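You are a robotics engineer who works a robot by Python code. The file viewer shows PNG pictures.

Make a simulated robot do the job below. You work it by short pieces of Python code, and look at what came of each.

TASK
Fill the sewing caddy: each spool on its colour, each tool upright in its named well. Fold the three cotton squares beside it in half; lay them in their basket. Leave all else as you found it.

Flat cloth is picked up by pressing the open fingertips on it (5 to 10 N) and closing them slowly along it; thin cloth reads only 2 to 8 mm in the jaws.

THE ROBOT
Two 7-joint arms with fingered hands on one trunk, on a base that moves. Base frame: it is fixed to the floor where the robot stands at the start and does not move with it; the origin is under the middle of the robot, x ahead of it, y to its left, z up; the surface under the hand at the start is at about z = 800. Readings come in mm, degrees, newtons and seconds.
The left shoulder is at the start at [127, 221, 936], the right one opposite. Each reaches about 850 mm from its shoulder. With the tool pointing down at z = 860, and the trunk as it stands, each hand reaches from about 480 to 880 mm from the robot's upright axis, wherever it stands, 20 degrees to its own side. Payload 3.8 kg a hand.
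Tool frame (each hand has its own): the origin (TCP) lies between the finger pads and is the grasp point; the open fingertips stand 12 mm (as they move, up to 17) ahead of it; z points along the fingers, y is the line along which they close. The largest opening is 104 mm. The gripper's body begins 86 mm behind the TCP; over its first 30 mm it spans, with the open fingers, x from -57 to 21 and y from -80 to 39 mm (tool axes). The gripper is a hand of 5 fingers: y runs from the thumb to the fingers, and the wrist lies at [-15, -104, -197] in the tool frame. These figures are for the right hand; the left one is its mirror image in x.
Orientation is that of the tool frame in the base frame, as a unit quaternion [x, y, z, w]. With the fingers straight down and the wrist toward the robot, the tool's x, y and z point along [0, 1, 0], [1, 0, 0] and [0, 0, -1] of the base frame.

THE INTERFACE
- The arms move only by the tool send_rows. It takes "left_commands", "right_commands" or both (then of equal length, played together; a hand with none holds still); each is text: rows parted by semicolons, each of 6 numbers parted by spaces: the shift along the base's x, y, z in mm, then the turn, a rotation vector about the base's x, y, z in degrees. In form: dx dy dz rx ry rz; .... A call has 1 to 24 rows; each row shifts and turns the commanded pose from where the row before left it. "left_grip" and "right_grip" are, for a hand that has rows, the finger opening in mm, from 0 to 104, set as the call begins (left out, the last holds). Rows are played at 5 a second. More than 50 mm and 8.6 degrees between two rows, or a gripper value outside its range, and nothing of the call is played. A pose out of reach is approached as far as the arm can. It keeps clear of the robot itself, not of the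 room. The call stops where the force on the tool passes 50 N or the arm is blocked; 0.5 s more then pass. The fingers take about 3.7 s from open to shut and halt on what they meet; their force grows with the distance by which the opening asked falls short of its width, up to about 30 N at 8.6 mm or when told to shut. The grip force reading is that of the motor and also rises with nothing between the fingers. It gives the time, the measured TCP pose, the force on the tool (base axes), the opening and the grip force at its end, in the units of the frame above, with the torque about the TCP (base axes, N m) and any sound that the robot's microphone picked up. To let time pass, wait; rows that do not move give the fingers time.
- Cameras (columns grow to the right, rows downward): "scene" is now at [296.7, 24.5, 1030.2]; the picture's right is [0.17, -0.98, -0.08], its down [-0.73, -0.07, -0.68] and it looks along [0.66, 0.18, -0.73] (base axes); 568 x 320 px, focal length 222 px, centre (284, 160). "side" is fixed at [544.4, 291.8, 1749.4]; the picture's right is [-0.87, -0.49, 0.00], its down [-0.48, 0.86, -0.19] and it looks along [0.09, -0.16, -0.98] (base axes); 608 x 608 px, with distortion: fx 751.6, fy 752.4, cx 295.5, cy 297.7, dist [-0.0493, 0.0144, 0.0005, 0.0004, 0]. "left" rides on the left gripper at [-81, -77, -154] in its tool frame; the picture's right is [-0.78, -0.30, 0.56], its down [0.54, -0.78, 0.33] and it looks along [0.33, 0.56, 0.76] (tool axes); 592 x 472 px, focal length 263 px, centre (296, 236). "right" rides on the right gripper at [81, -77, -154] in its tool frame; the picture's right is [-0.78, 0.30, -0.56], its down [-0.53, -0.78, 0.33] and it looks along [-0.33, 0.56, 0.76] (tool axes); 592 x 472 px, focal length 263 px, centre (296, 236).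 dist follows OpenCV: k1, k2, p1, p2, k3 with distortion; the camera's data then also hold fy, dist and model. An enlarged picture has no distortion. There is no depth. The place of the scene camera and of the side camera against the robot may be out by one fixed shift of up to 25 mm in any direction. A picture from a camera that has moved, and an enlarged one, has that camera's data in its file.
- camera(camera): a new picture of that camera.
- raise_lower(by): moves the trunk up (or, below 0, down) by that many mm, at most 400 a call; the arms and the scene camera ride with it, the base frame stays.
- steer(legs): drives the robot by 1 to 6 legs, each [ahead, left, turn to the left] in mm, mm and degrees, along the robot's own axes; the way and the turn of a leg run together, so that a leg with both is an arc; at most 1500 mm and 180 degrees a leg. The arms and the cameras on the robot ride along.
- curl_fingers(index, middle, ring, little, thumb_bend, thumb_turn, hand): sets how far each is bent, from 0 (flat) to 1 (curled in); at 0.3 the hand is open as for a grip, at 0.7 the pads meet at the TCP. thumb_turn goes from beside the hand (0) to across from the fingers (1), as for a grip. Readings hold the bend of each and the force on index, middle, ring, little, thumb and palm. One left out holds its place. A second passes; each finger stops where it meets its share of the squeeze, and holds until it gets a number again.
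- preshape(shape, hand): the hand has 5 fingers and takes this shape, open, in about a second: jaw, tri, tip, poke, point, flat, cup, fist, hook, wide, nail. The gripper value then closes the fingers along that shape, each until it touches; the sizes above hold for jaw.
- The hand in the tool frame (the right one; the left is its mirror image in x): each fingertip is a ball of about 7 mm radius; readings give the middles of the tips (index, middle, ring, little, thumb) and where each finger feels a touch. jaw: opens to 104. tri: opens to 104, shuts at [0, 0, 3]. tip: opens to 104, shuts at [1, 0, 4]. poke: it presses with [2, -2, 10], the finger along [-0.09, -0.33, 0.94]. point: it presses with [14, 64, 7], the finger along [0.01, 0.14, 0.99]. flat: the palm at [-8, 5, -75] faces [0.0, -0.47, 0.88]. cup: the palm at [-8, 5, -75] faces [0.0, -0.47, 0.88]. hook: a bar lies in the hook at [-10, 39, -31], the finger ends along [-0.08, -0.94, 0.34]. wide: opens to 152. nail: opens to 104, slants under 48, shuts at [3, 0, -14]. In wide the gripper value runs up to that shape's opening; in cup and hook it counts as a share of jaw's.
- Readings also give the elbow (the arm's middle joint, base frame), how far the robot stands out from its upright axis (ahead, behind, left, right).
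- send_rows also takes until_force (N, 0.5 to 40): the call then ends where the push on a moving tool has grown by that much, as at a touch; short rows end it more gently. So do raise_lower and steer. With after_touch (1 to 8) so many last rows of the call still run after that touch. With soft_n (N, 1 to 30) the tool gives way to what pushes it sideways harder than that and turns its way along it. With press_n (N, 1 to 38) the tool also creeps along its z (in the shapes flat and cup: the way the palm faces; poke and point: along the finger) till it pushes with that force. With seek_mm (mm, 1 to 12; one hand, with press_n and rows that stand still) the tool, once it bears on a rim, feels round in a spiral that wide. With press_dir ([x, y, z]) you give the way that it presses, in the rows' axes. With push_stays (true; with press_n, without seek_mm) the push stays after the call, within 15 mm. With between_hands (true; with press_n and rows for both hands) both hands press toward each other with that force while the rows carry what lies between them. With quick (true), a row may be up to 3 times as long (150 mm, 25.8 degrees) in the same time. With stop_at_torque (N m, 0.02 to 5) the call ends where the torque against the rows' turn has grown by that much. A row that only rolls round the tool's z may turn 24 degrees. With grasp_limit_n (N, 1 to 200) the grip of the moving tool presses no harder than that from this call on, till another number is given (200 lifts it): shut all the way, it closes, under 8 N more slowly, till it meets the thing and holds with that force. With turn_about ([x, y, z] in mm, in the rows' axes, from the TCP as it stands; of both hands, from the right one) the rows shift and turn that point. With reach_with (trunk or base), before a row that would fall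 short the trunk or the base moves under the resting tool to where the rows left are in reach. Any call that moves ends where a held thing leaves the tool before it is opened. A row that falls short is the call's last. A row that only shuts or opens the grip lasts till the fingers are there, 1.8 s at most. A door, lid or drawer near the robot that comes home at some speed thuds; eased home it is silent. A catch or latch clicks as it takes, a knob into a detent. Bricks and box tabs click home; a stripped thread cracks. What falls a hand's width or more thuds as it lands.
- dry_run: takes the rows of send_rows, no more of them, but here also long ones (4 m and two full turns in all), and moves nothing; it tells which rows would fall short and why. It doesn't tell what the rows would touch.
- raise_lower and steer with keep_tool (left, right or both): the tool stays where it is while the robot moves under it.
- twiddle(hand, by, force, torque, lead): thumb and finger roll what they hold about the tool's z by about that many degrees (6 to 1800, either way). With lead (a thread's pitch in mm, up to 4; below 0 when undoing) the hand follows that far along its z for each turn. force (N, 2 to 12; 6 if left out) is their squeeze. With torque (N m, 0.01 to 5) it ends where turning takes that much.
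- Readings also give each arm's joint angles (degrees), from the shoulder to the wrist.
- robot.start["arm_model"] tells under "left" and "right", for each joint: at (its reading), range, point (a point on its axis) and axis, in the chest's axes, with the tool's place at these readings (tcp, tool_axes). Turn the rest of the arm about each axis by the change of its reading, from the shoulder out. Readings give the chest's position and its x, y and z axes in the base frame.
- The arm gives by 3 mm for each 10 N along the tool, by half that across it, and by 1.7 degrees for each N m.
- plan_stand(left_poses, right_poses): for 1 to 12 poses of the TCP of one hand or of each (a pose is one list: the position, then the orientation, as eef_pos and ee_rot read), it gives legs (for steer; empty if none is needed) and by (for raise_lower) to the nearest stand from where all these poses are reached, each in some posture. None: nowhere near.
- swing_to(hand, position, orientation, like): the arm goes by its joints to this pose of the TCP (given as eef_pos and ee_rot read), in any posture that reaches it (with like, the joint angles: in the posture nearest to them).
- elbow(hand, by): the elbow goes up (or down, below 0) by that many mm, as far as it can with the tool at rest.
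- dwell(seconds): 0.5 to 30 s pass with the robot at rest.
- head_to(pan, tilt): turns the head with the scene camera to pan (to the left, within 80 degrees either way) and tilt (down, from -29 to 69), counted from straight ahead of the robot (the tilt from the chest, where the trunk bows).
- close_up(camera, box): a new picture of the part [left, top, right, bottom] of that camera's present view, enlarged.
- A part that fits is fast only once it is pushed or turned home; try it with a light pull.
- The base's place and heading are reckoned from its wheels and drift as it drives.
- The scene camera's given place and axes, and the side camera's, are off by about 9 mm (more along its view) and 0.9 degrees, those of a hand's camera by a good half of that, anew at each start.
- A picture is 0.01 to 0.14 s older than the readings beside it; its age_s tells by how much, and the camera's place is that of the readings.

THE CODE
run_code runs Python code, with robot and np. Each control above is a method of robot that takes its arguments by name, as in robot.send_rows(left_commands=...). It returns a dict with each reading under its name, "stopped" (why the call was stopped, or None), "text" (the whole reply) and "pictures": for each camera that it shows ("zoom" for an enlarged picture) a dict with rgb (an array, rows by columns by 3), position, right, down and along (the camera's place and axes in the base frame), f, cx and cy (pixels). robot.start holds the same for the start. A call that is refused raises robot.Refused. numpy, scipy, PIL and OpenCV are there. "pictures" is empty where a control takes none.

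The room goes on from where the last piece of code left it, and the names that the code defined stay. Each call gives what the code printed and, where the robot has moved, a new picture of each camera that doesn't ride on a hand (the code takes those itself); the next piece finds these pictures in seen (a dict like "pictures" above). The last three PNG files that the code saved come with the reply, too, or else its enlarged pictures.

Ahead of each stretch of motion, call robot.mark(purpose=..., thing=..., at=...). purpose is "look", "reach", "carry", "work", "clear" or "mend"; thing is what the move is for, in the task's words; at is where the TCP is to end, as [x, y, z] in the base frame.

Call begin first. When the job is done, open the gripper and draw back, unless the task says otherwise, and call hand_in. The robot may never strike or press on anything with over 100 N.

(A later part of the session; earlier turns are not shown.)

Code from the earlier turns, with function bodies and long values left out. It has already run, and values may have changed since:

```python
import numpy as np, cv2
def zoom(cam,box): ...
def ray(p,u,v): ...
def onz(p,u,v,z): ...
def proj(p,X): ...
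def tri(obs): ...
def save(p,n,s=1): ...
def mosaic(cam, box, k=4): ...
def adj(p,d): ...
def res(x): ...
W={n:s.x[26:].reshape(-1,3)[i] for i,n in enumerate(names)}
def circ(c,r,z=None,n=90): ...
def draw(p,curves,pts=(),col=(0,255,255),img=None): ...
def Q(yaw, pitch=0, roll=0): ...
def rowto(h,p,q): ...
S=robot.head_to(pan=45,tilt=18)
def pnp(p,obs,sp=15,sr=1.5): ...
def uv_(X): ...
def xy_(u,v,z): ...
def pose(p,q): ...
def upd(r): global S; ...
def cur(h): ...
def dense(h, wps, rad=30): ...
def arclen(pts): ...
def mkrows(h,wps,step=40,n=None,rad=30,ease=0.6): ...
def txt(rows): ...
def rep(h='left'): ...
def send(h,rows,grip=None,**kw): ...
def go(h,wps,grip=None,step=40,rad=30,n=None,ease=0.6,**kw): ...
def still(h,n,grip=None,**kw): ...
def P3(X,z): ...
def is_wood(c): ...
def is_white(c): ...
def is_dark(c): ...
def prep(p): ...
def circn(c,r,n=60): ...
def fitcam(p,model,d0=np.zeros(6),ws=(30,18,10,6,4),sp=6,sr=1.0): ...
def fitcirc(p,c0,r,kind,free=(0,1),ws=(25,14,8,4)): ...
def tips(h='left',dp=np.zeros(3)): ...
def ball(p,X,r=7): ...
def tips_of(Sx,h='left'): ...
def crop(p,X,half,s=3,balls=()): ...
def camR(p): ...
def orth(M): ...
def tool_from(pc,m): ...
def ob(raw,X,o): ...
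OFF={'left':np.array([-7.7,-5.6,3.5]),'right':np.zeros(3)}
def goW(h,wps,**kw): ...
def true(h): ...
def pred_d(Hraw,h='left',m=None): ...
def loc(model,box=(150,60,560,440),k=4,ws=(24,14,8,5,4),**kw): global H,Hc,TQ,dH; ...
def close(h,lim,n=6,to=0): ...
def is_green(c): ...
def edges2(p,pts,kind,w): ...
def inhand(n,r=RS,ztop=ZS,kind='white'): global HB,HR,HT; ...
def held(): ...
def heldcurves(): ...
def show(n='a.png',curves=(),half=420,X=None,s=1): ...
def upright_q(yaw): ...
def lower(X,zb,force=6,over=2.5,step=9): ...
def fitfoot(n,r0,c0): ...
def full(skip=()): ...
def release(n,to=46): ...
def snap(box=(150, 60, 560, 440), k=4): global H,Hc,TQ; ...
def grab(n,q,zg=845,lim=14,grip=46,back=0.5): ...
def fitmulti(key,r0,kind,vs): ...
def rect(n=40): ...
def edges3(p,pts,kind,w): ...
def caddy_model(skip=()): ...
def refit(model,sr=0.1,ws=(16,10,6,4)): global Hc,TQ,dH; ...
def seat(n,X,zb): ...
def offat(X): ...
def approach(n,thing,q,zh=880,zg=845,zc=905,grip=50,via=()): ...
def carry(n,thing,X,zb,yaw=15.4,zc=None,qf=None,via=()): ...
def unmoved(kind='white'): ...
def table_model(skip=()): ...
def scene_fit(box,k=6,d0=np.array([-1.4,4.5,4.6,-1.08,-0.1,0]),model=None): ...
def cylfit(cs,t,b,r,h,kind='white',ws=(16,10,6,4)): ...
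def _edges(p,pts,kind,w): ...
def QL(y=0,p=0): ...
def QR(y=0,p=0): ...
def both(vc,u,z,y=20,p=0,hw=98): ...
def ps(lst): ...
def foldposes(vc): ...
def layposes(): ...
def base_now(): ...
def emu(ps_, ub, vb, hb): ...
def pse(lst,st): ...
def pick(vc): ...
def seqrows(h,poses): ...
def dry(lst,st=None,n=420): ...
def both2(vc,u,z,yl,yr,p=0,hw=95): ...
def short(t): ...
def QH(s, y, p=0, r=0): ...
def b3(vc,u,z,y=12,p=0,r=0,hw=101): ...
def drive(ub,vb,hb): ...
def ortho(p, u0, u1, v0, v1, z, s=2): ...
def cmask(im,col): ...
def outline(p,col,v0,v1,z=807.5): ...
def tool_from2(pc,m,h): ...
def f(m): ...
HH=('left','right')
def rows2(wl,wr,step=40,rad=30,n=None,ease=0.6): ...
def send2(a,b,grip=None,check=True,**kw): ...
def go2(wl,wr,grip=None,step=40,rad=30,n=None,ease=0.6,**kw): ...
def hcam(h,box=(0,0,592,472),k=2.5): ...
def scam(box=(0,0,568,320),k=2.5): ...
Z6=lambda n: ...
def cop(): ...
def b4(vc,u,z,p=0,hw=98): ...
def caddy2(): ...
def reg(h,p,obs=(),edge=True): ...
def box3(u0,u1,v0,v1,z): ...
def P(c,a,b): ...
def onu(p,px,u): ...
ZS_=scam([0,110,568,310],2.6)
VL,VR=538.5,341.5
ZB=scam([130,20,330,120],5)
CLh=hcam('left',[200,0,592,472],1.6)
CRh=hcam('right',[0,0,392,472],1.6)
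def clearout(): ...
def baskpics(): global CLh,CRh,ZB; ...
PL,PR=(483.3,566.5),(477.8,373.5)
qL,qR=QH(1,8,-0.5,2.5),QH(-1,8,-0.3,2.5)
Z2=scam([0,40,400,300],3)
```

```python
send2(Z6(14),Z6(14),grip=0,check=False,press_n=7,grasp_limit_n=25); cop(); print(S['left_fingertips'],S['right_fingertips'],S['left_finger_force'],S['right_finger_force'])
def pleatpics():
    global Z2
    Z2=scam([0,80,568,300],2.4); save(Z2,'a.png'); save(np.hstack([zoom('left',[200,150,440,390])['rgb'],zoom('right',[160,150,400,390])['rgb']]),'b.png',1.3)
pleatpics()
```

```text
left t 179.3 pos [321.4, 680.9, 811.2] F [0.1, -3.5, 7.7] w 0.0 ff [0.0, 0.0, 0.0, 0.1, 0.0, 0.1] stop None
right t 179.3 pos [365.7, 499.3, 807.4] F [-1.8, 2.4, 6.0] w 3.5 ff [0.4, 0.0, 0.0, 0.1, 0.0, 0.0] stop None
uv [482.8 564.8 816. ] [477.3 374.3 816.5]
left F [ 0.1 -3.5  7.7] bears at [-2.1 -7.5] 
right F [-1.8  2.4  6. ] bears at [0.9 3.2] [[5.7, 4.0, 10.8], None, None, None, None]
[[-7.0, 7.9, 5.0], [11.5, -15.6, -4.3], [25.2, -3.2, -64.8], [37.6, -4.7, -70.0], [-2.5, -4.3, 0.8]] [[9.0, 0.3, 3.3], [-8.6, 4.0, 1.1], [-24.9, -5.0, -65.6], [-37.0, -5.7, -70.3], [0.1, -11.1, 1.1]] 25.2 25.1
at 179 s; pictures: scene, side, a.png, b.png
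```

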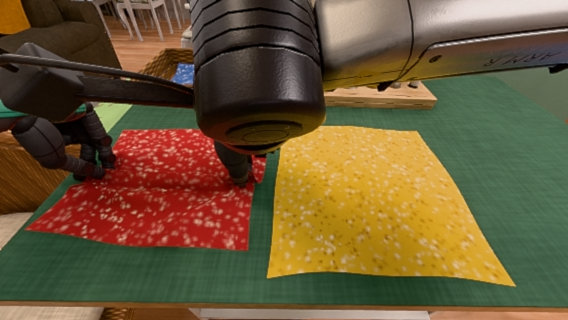

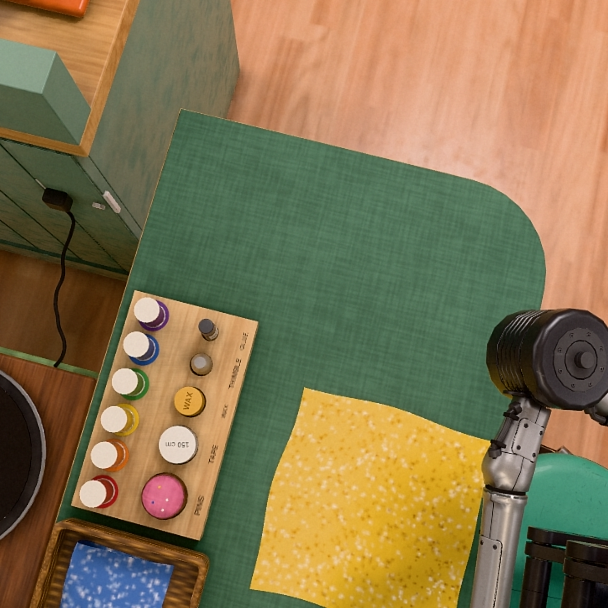

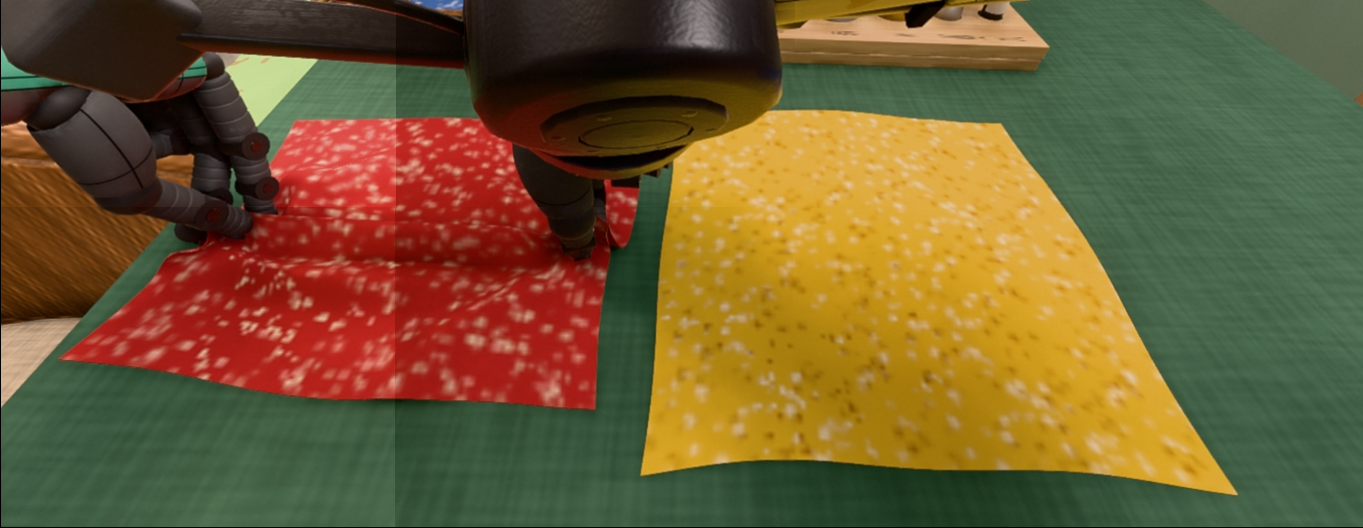

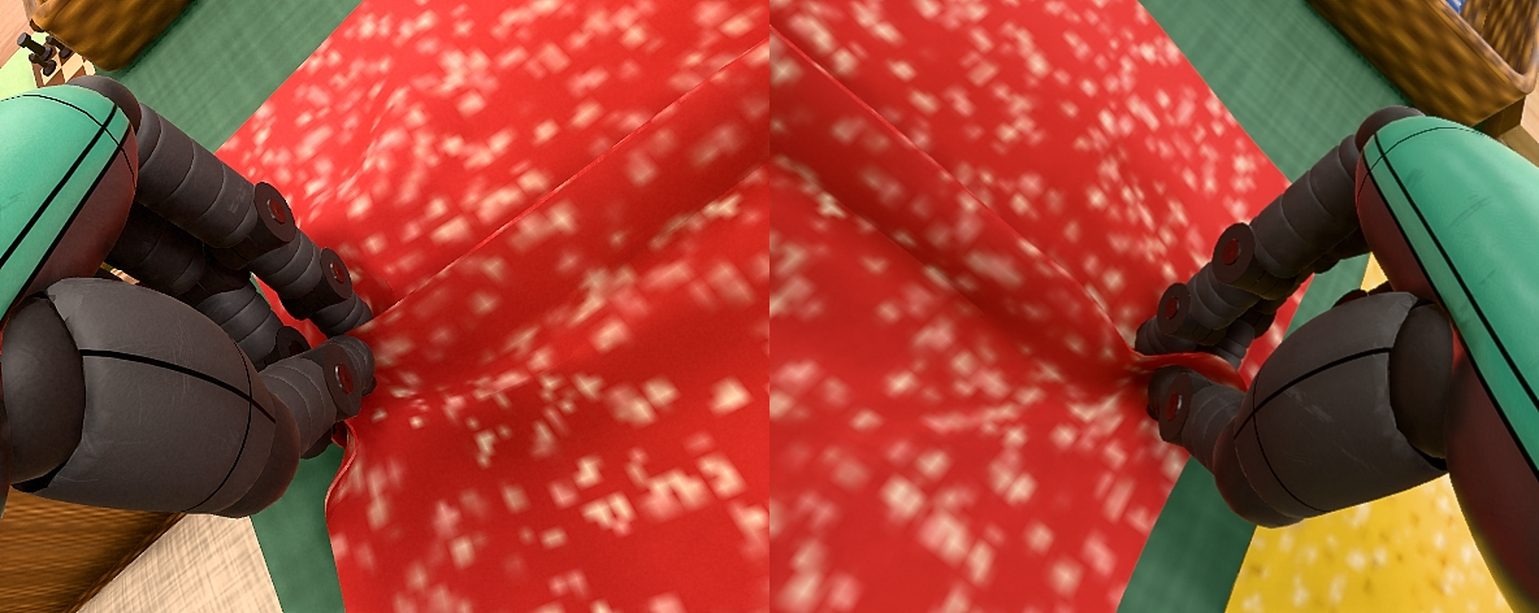

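```python
save(mosaic('scene',[50,135,140,205],6),'a.png',2); CRh=hcam('right',[0,0,220,200],5); save(CRh,'b.png'); CLh=hcam('left',[250,220,400,380],6); save(CLh,'c.png')
for n,px in dict(NL=(59,359),NR=(596,409),FL=(295,120)).items(): print(n,uv_(onz(Z2,*px,807)))
```

```text
NL [402.3 599.9 807. ]
NR [383.6 354.4 807. ]
FL [579.6 583.3 807. ]
at 179 s; pictures: a.png, b.png, c.png
```

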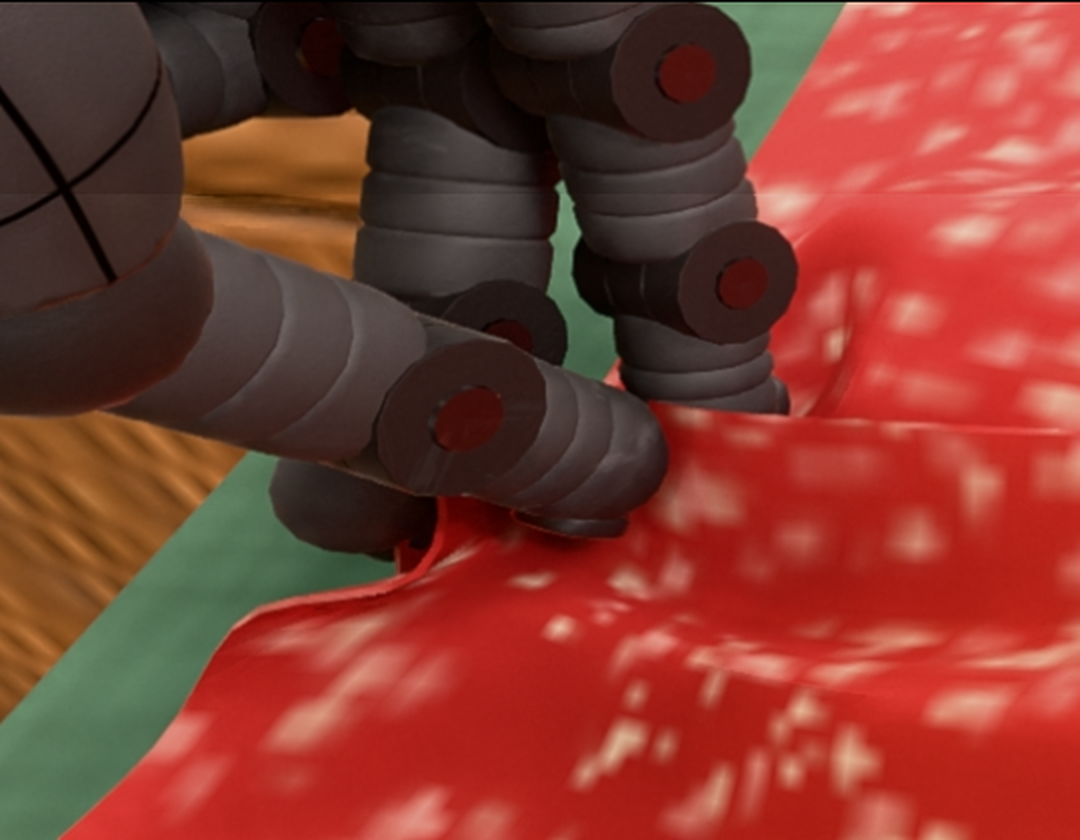

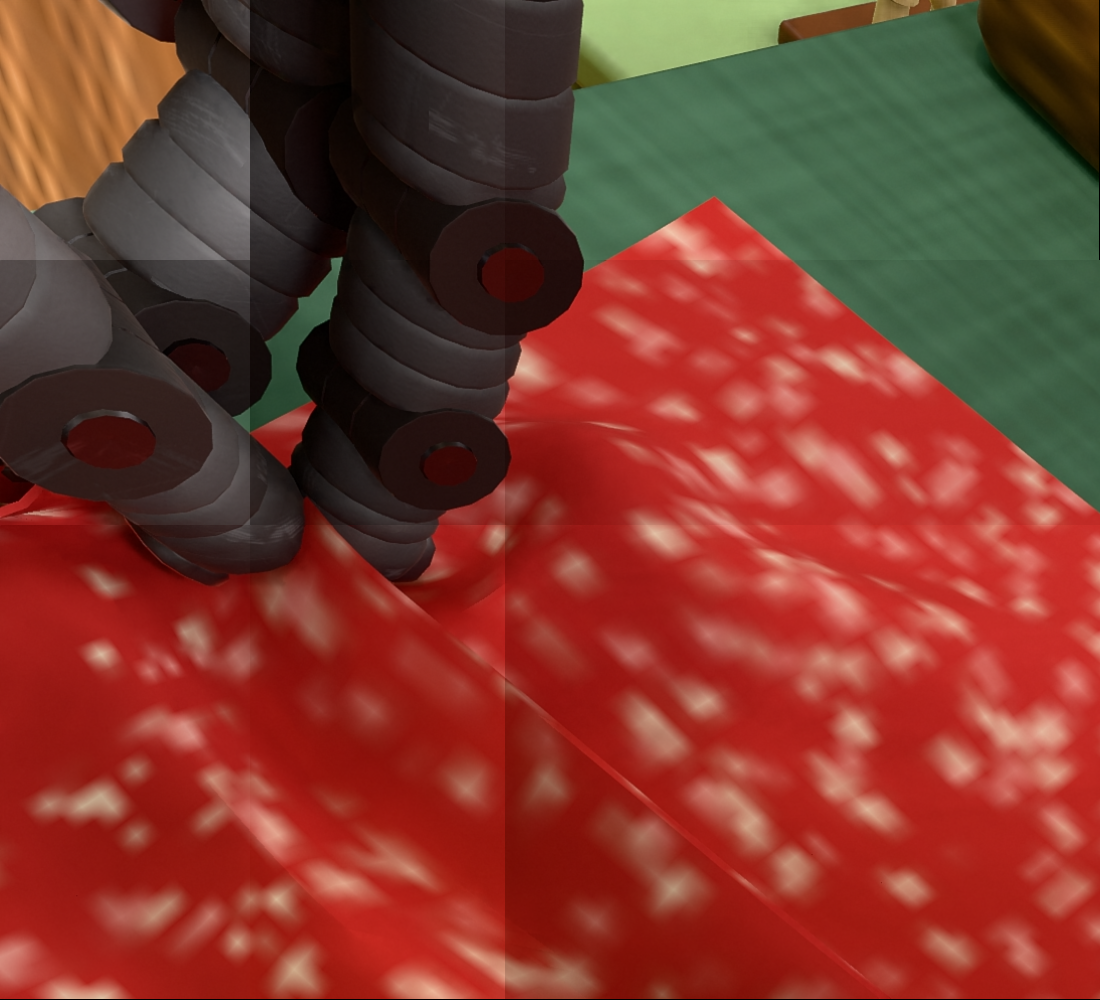

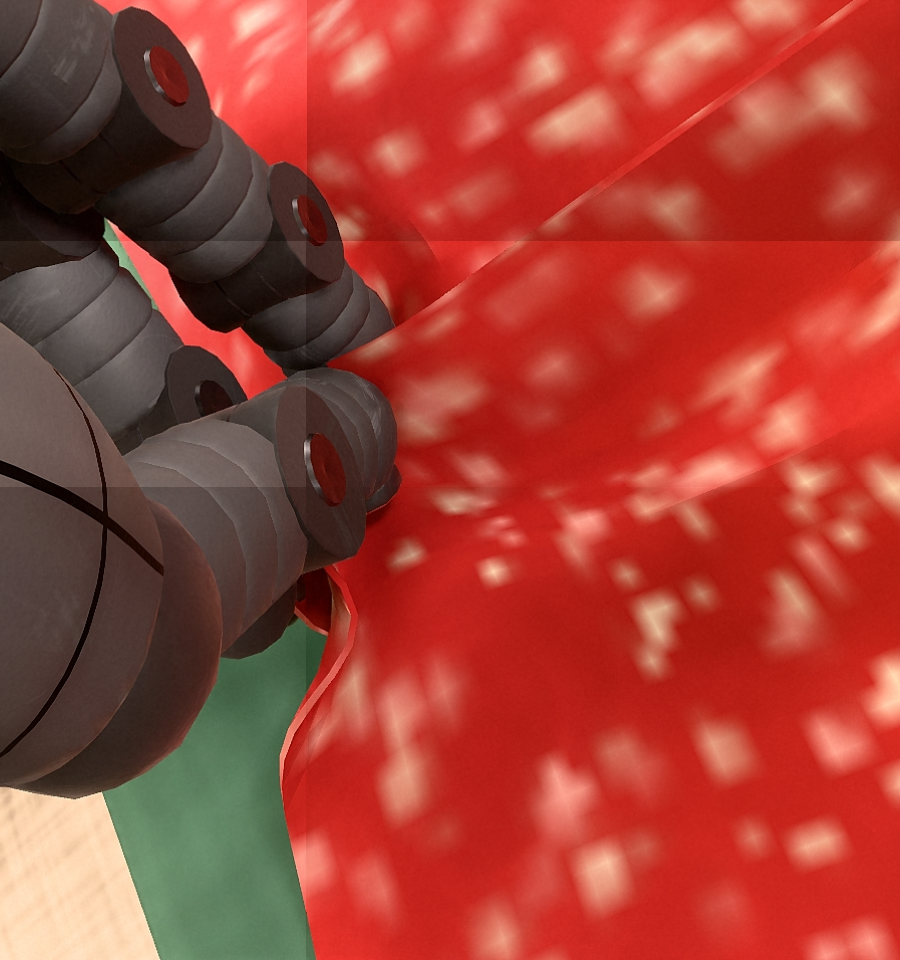

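```python
qL,qR=QH(1,8,0,4),QH(-1,8,0,4)
go2([(xy_(484,563,860),None),(xy_(500,563,958),qL)],[(xy_(480,375,860),None),(xy_(500,374,955),qR)],n=13)
print(S['left_fingertips'],S['right_fingertips'])
ZB=scam([0,0,400,300],3); save(ZB,'a.png'); CLh=hcam('left',[200,0,592,472],1.6); CRh=hcam('right',[0,0,392,472],1.6); save(np.hstack([CLh['rgb'],CRh['rgb']]),'b.png')
```

```text
left t 182.4 pos [338.9, 684.8, 949.2] F [0.5, -1.4, 0.2] w 0.0 ff [0.0, 0.0, 0.1, 0.0, 0.1, 0.0] stop None
right t 182.4 pos [388.5, 504.8, 942.0] F [-0.3, 1.3, 0.2] w 3.5 ff [0.0, 0.0, 0.1, 0.0, 0.0, 0.0] stop None
uv [500.7 563.9 954. ] [500.7 373.5 951.1]
[[-5.1, 7.6, 4.8], [11.5, -15.6, -4.3], [25.2, -3.2, -64.8], [37.6, -4.7, -70.0], [-2.5, -4.3, 0.8]] [[9.0, 0.3, 3.3], [-8.6, 4.0, 1.1], [-24.9, -5.0, -65.6], [-37.0, -5.7, -70.3], [0.1, -11.1, 1.1]]
at 183 s; pictures: scene, side, a.png, b.png
```

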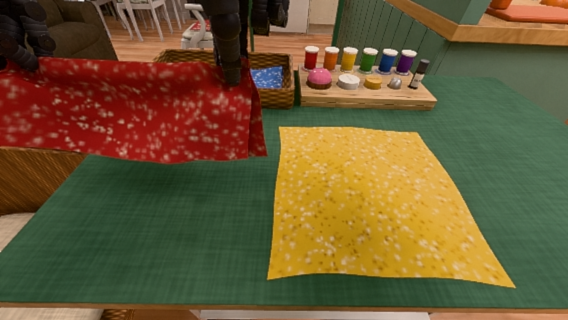

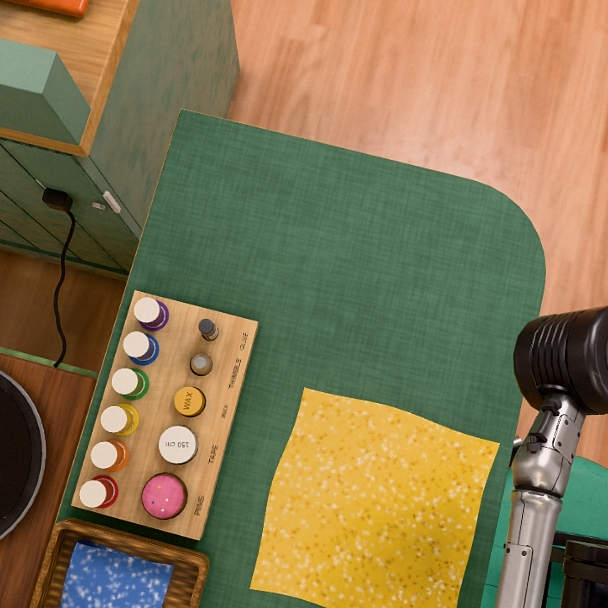

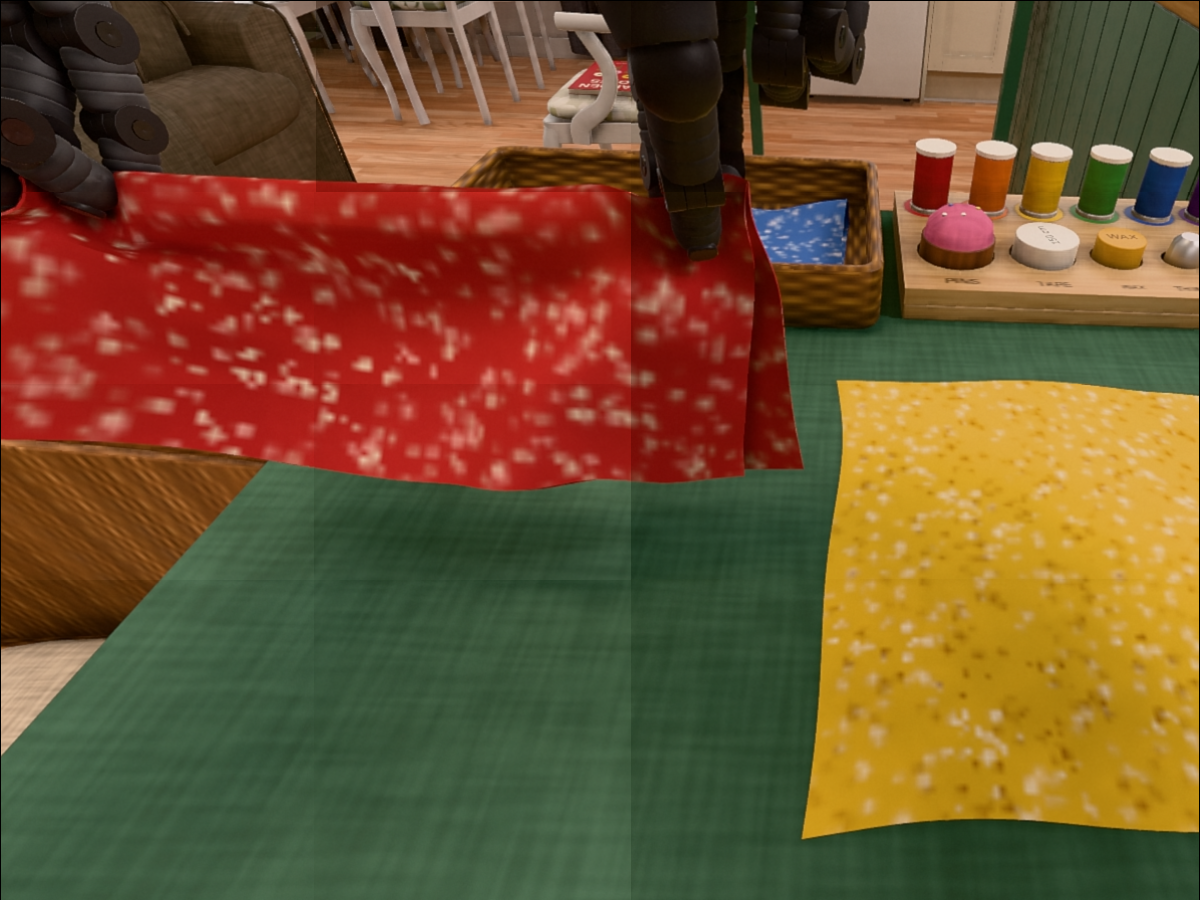

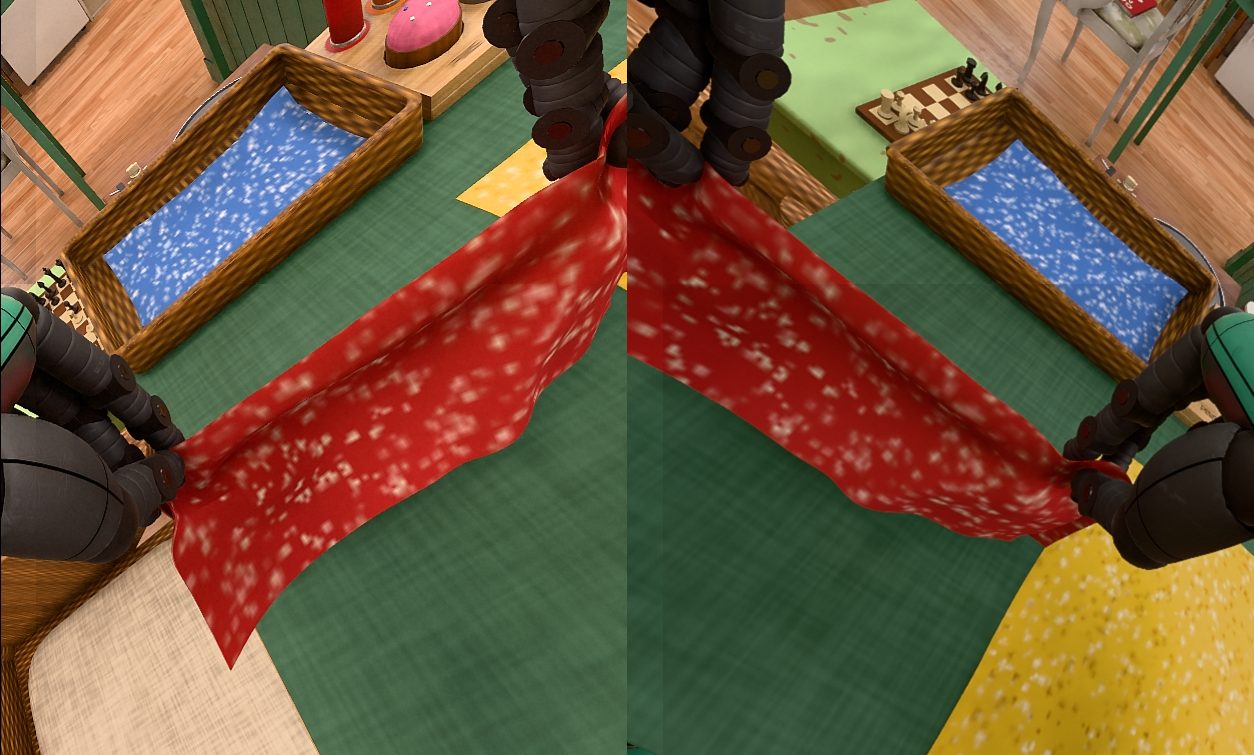

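```python
print(onu(ZB,(745,474),492),onu(ZB,(803,468),495),onu(ZB,(500,490),485))
VL,VR=535,350
robot.mark(purpose='carry',thing='red cotton square',at=list(xy_(795,VL,848)-OFF['left']))
qL,qR=QH(1,8,3,4),QH(-1,8,3,4)
go2([(xy_(600,VL+10,985),qL),(xy_(660,VL,985),qL),(xy_(700,VL,982),qL)],[(xy_(600,VR+10,980),qR),(xy_(660,VR,980),qR),(xy_(700,VR,977),qR)],step=28,rad=50)
ZB=scam([90,0,330,130],5); save(ZB,'a.png'); CLh=hcam('left',[100,0,592,472],2); CRh=hcam('right',[0,0,492,472],2); save(CLh,'b.png'); save(CRh,'c.png')
```

```text
[492.  364.5 839.5] [495.  339.6 841.2] [485.  469.1 832.7]
left t 185.7 pos [538.9, 710.2, 977.9] F [-0.1, -0.1, 0.5] w 0.0 ff [0.0, 0.0, 0.0, 0.0, 0.1, 0.0] stop None
right t 185.7 pos [587.3, 535.4, 967.8] F [-0.4, 0.3, -0.2] w 3.5 ff [0.0, 0.0, 0.0, 0.0, 0.1, 0.0] stop None
uv [700.3 535.3 982.7] [700.5 350.2 976.9]
at 187 s; pictures: scene, side, a.png, b.png, c.png
```

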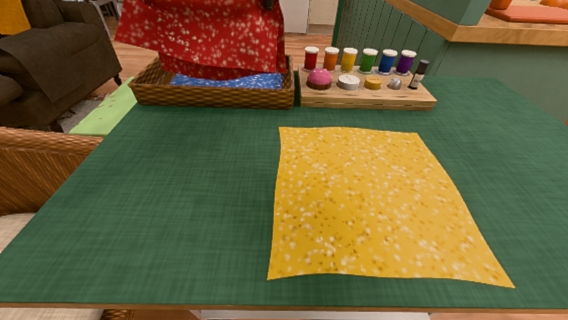

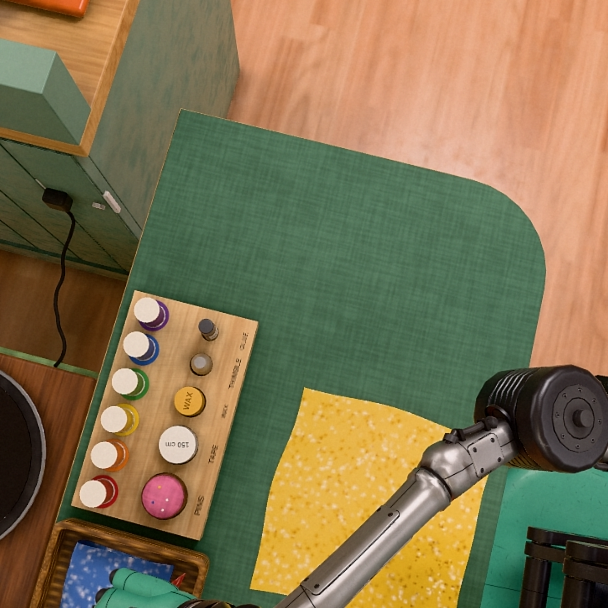

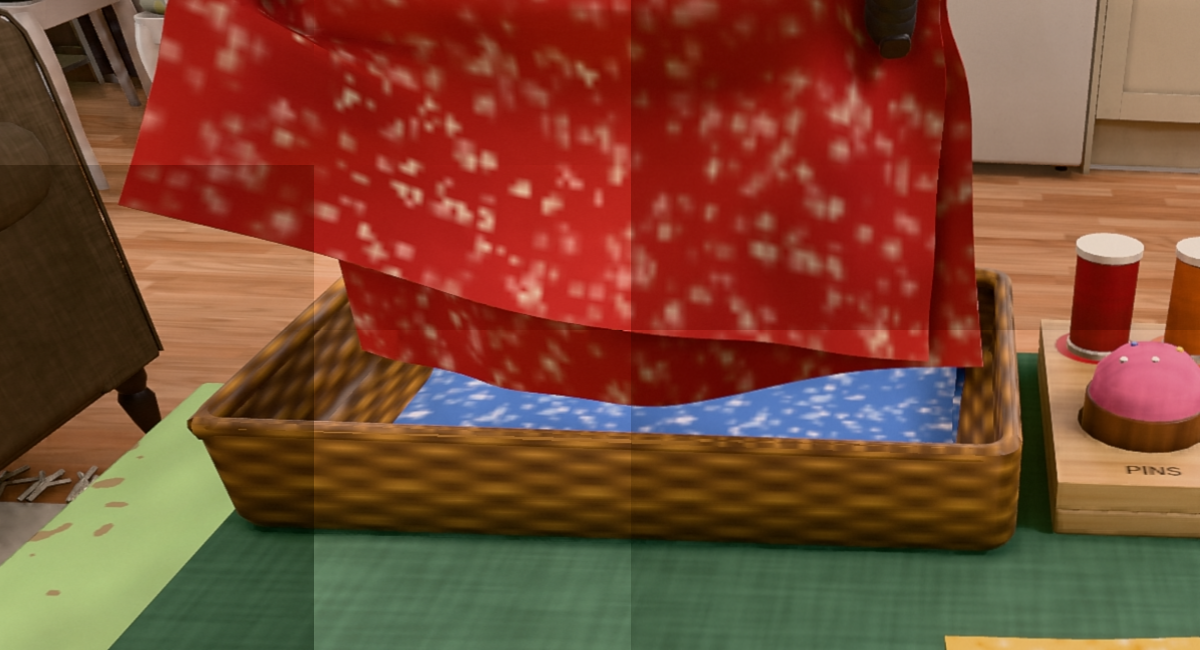

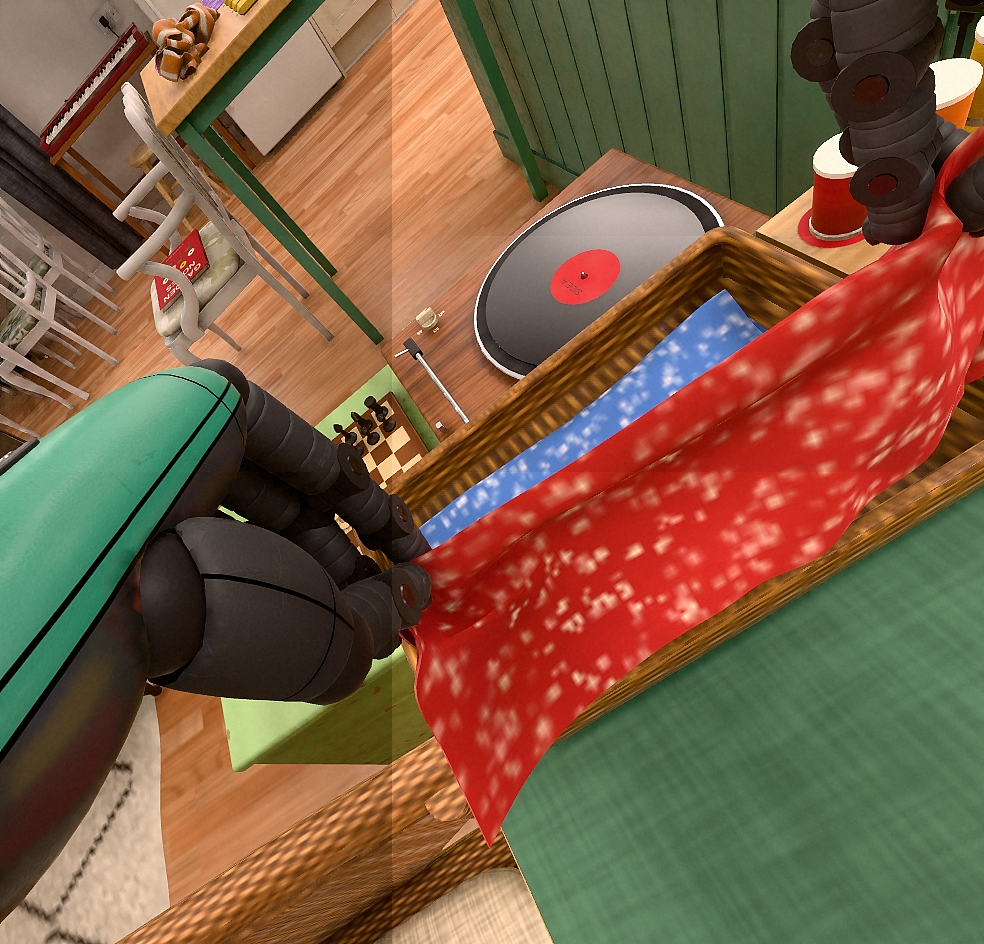

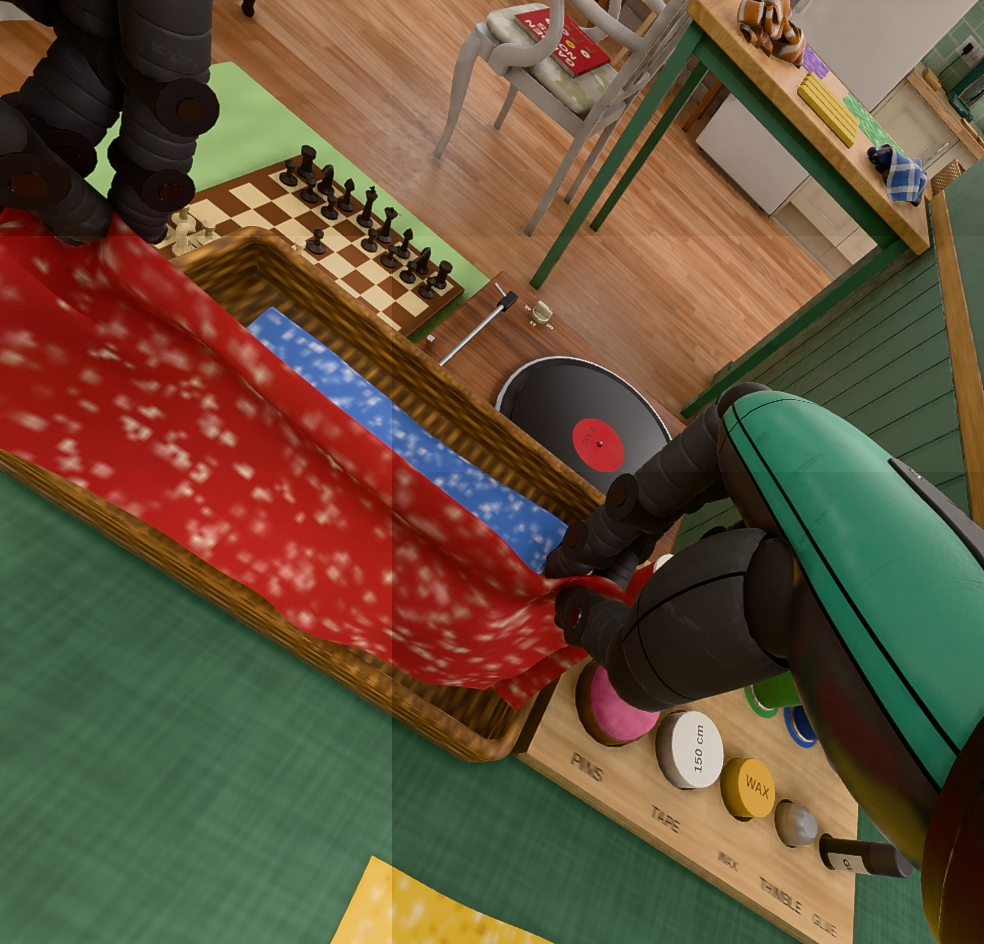

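```python
pinL=tips('left',OFF['left'])[[0,4]].mean(0); pinR=tips('right',OFF['right'])[[0,1,4,4]].mean(0); print(uv_(pinL),uv_(pinR))
NLc,e=tri([(ZB,119,204),(CLh,491,847)]); print('near left',uv_(NLc),e,np.linalg.norm(NLc-pinL))
NRc,e=tri([(ZB,928,360),(CRh,497,690)]); print('near right',uv_(NRc),e,np.linalg.norm(NRc-pinR))
FRc,e=tri([(ZB,982,367),(CRh,517,710)]); print('far right',uv_(FRc),e,np.linalg.norm(FRc-pinR))
for u in (685,700,715,730): X=xy_(*onu(ZB,(366,351),u)); print('far left',uv_(X),np.linalg.norm(X-pinL),np.linalg.norm(X-FRc))
print(np.linalg.norm(NLc-NRc), np.linalg.norm(NLc-pinR))
```

```text
[701.9 530.6 980.3] [696.1 349.9 975. ]
near left [630.5 565.  930.8] [0.23187963605184747, 0.23187963605172493] 93.39421239252297
near right [683.7 332.2 872. ] [2.634874011333095, 2.634874011333189] 105.1743981141857
far right [682.5 314.9 869.7] [0.12211753634262433, 0.12211753634261548] 111.72111360038967
far left [685.  538.  865.9] 115.7822308354509 223.12464779660155
far left [700.  546.  859.2] 122.04697865976124 231.97734888953948
far left [715.  554.  852.4] 130.59282252489913 241.89140665509737
far left [730.  562.  845.7] 141.0056235132642 252.7419535843729
245.87980603598052 229.15381853874064
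at 187 s; pictures: none, as the robot has not moved
```

```python
print(S['left_bend'],S['left_fingertips'],S['left_finger_force'])
robot.mark(purpose='mend',thing='red cotton square',at=list(cur('left')[0]))
upd(robot.curl_fingers(middle=0.62,hand='left')); rep('left'); print(S['left_bend'],S['left_fingertips'],S['left_finger_force'])
ZB=scam([90,0,330,130],5); save(ZB,'a.png'); CLh=hcam('left',[100,0,592,472],2); CRh=hcam('right',[0,0,492,472],2); save(CLh,'b.png'); save(CRh,'c.png')
```

```text
[0.68, 0.77, 1.0, 1.0, 0.69, 1.0] [[-5.1, 7.6, 4.8], [11.5, -15.6, -4.3], [25.2, -3.2, -64.8], [37.6, -4.7, -70.0], [-3.4, -3.5, 0.8]] 25.4
left t 188.2 pos [538.9, 710.3, 977.5] F [-0.1, 0.0, 0.3] w 0.0 ff [0.0, 0.1, 0.0, 0.1, 0.1, 0.0] stop None
[0.68, 0.72, 1.0, 1.0, 0.7, 1.0] [[-5.1, 7.6, 4.8], [11.1, 4.0, 0.4], [25.2, -3.2, -64.8], [37.6, -4.7, -70.0], [-2.5, -2.3, 0.4]] 0.0
at 191 s; pictures: scene, side, a.png, b.png, c.png
```

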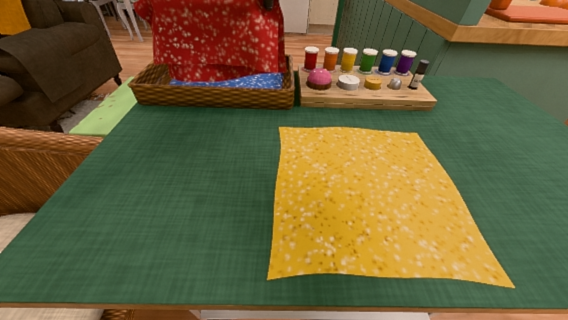

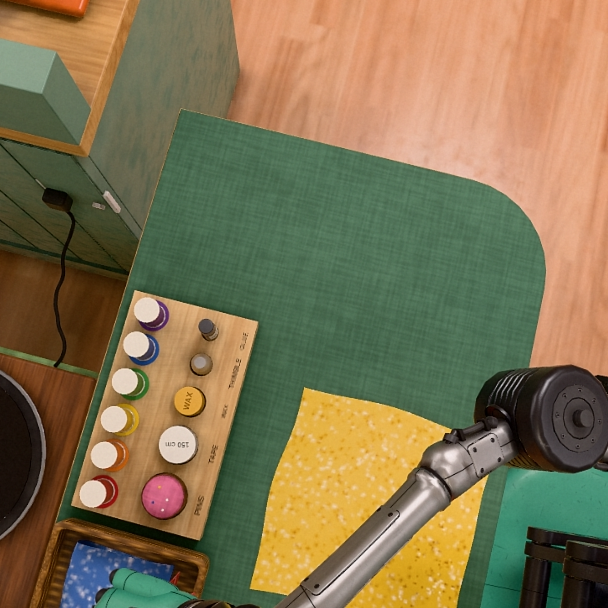

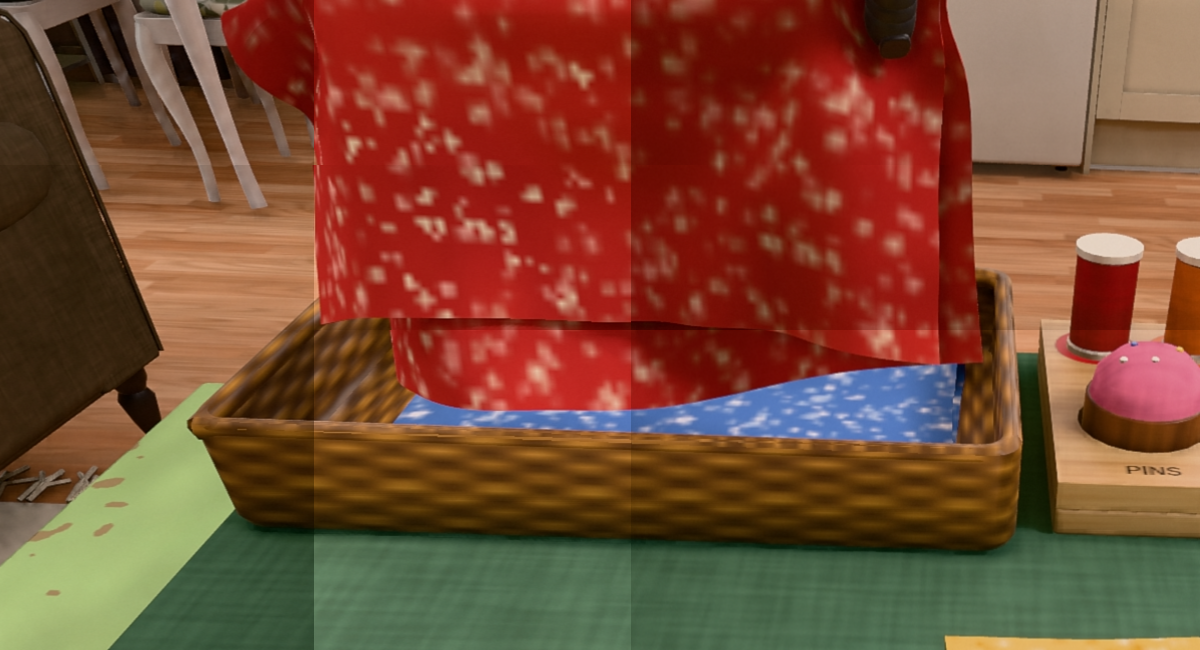

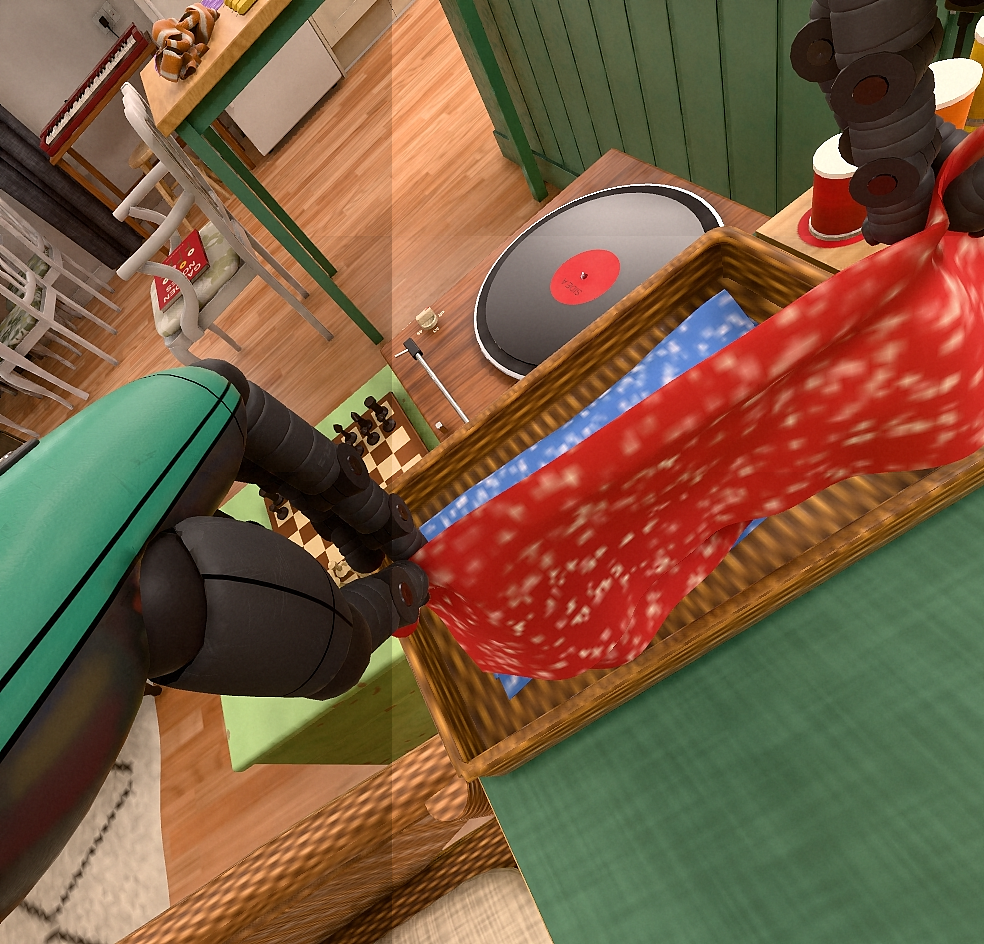

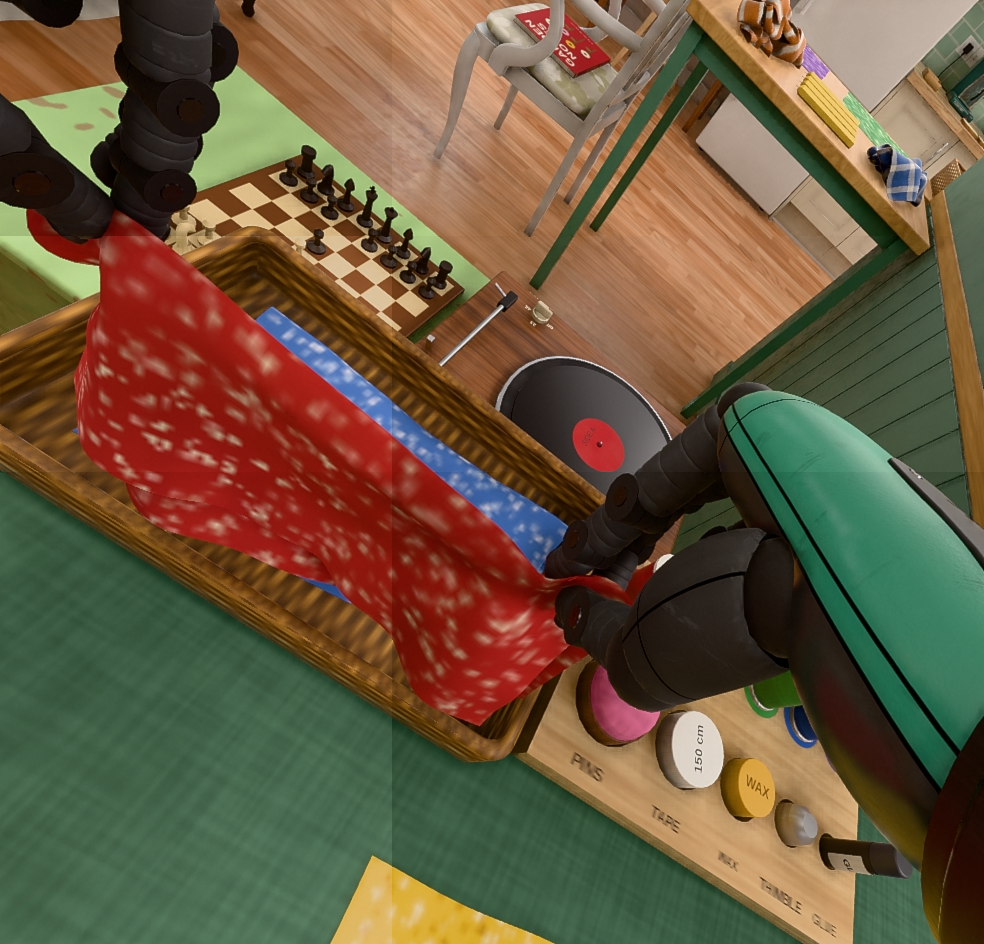

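```python
for nm,px in dict(nearL=(321,322),near1=(480,320),near2=(650,322),near3=(800,340),nearR=(940,362),farL=(400,385),far1=(480,410),far2=(650,407),far3=(800,378),farR=(982,362)).items():
    print(nm,[onu(ZB,px,u)[1:] for u in (675,690,705,720)])
CL3=hcam('left',[270,200,592,380],4); CR3=hcam('right',[0,80,330,380],3.6)
def rayline(px): return np.array([xy_(*onu(ZB,px,u)) for u in (660,740)])
L=[rayline(p) for p in [(321,322),(480,320),(650,322)]]; L2=[rayline(p) for p in [(400,385),(480,410),(650,407)]]
save(draw(CL3,L2,col=(255,255,0),img=draw(CL3,L)),'a.png'); save(draw(CR3,L2,col=(255,255,0),img=draw(CR3,L)),'b.png')
save(ortho(ZS_,345,615,340,605,807,s=3.5)[0],'c.png')
```

```text
nearL [array([544.7, 880.2]), array([553.2, 873.8]), array([561.7, 867.5]), array([570.1, 861.1])]
near1 [array([489.5, 883. ]), array([495.8, 876.7]), array([502.1, 870.5]), array([508.5, 864.2])]
near2 [array([430.8, 884.6]), array([434.9, 878.3]), array([438.9, 872.1]), array([443. , 865.9])]
near3 [array([379.4, 880.3]), array([381.4, 873.9]), array([383.5, 867.5]), array([385.6, 861.1])]
nearR [array([330.2, 874.3]), array([330.4, 867.7]), array([330.6, 861.1]), array([330.8, 854.5])]
farL [array([524.7, 858.4]), array([532.4, 851.2]), array([540.1, 844. ]), array([547.8, 836.8])]
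far1 [array([498.5, 850. ]), array([505.1, 842.4]), array([511.8, 834.9]), array([518.5, 827.3])]
far2 [array([436. , 853.5]), array([440.2, 846.1]), array([444.5, 838.7]), array([448.7, 831.3])]
far3 [array([380.3, 866.6]), array([382.4, 859.7]), array([384.6, 852.7]), array([386.7, 845.8])]
farR [array([315.3, 874.9]), array([314.9, 868.3]), array([314.5, 861.7]), array([314.1, 855.1])]
at 191 s; pictures: a.png, b.png, c.png
```

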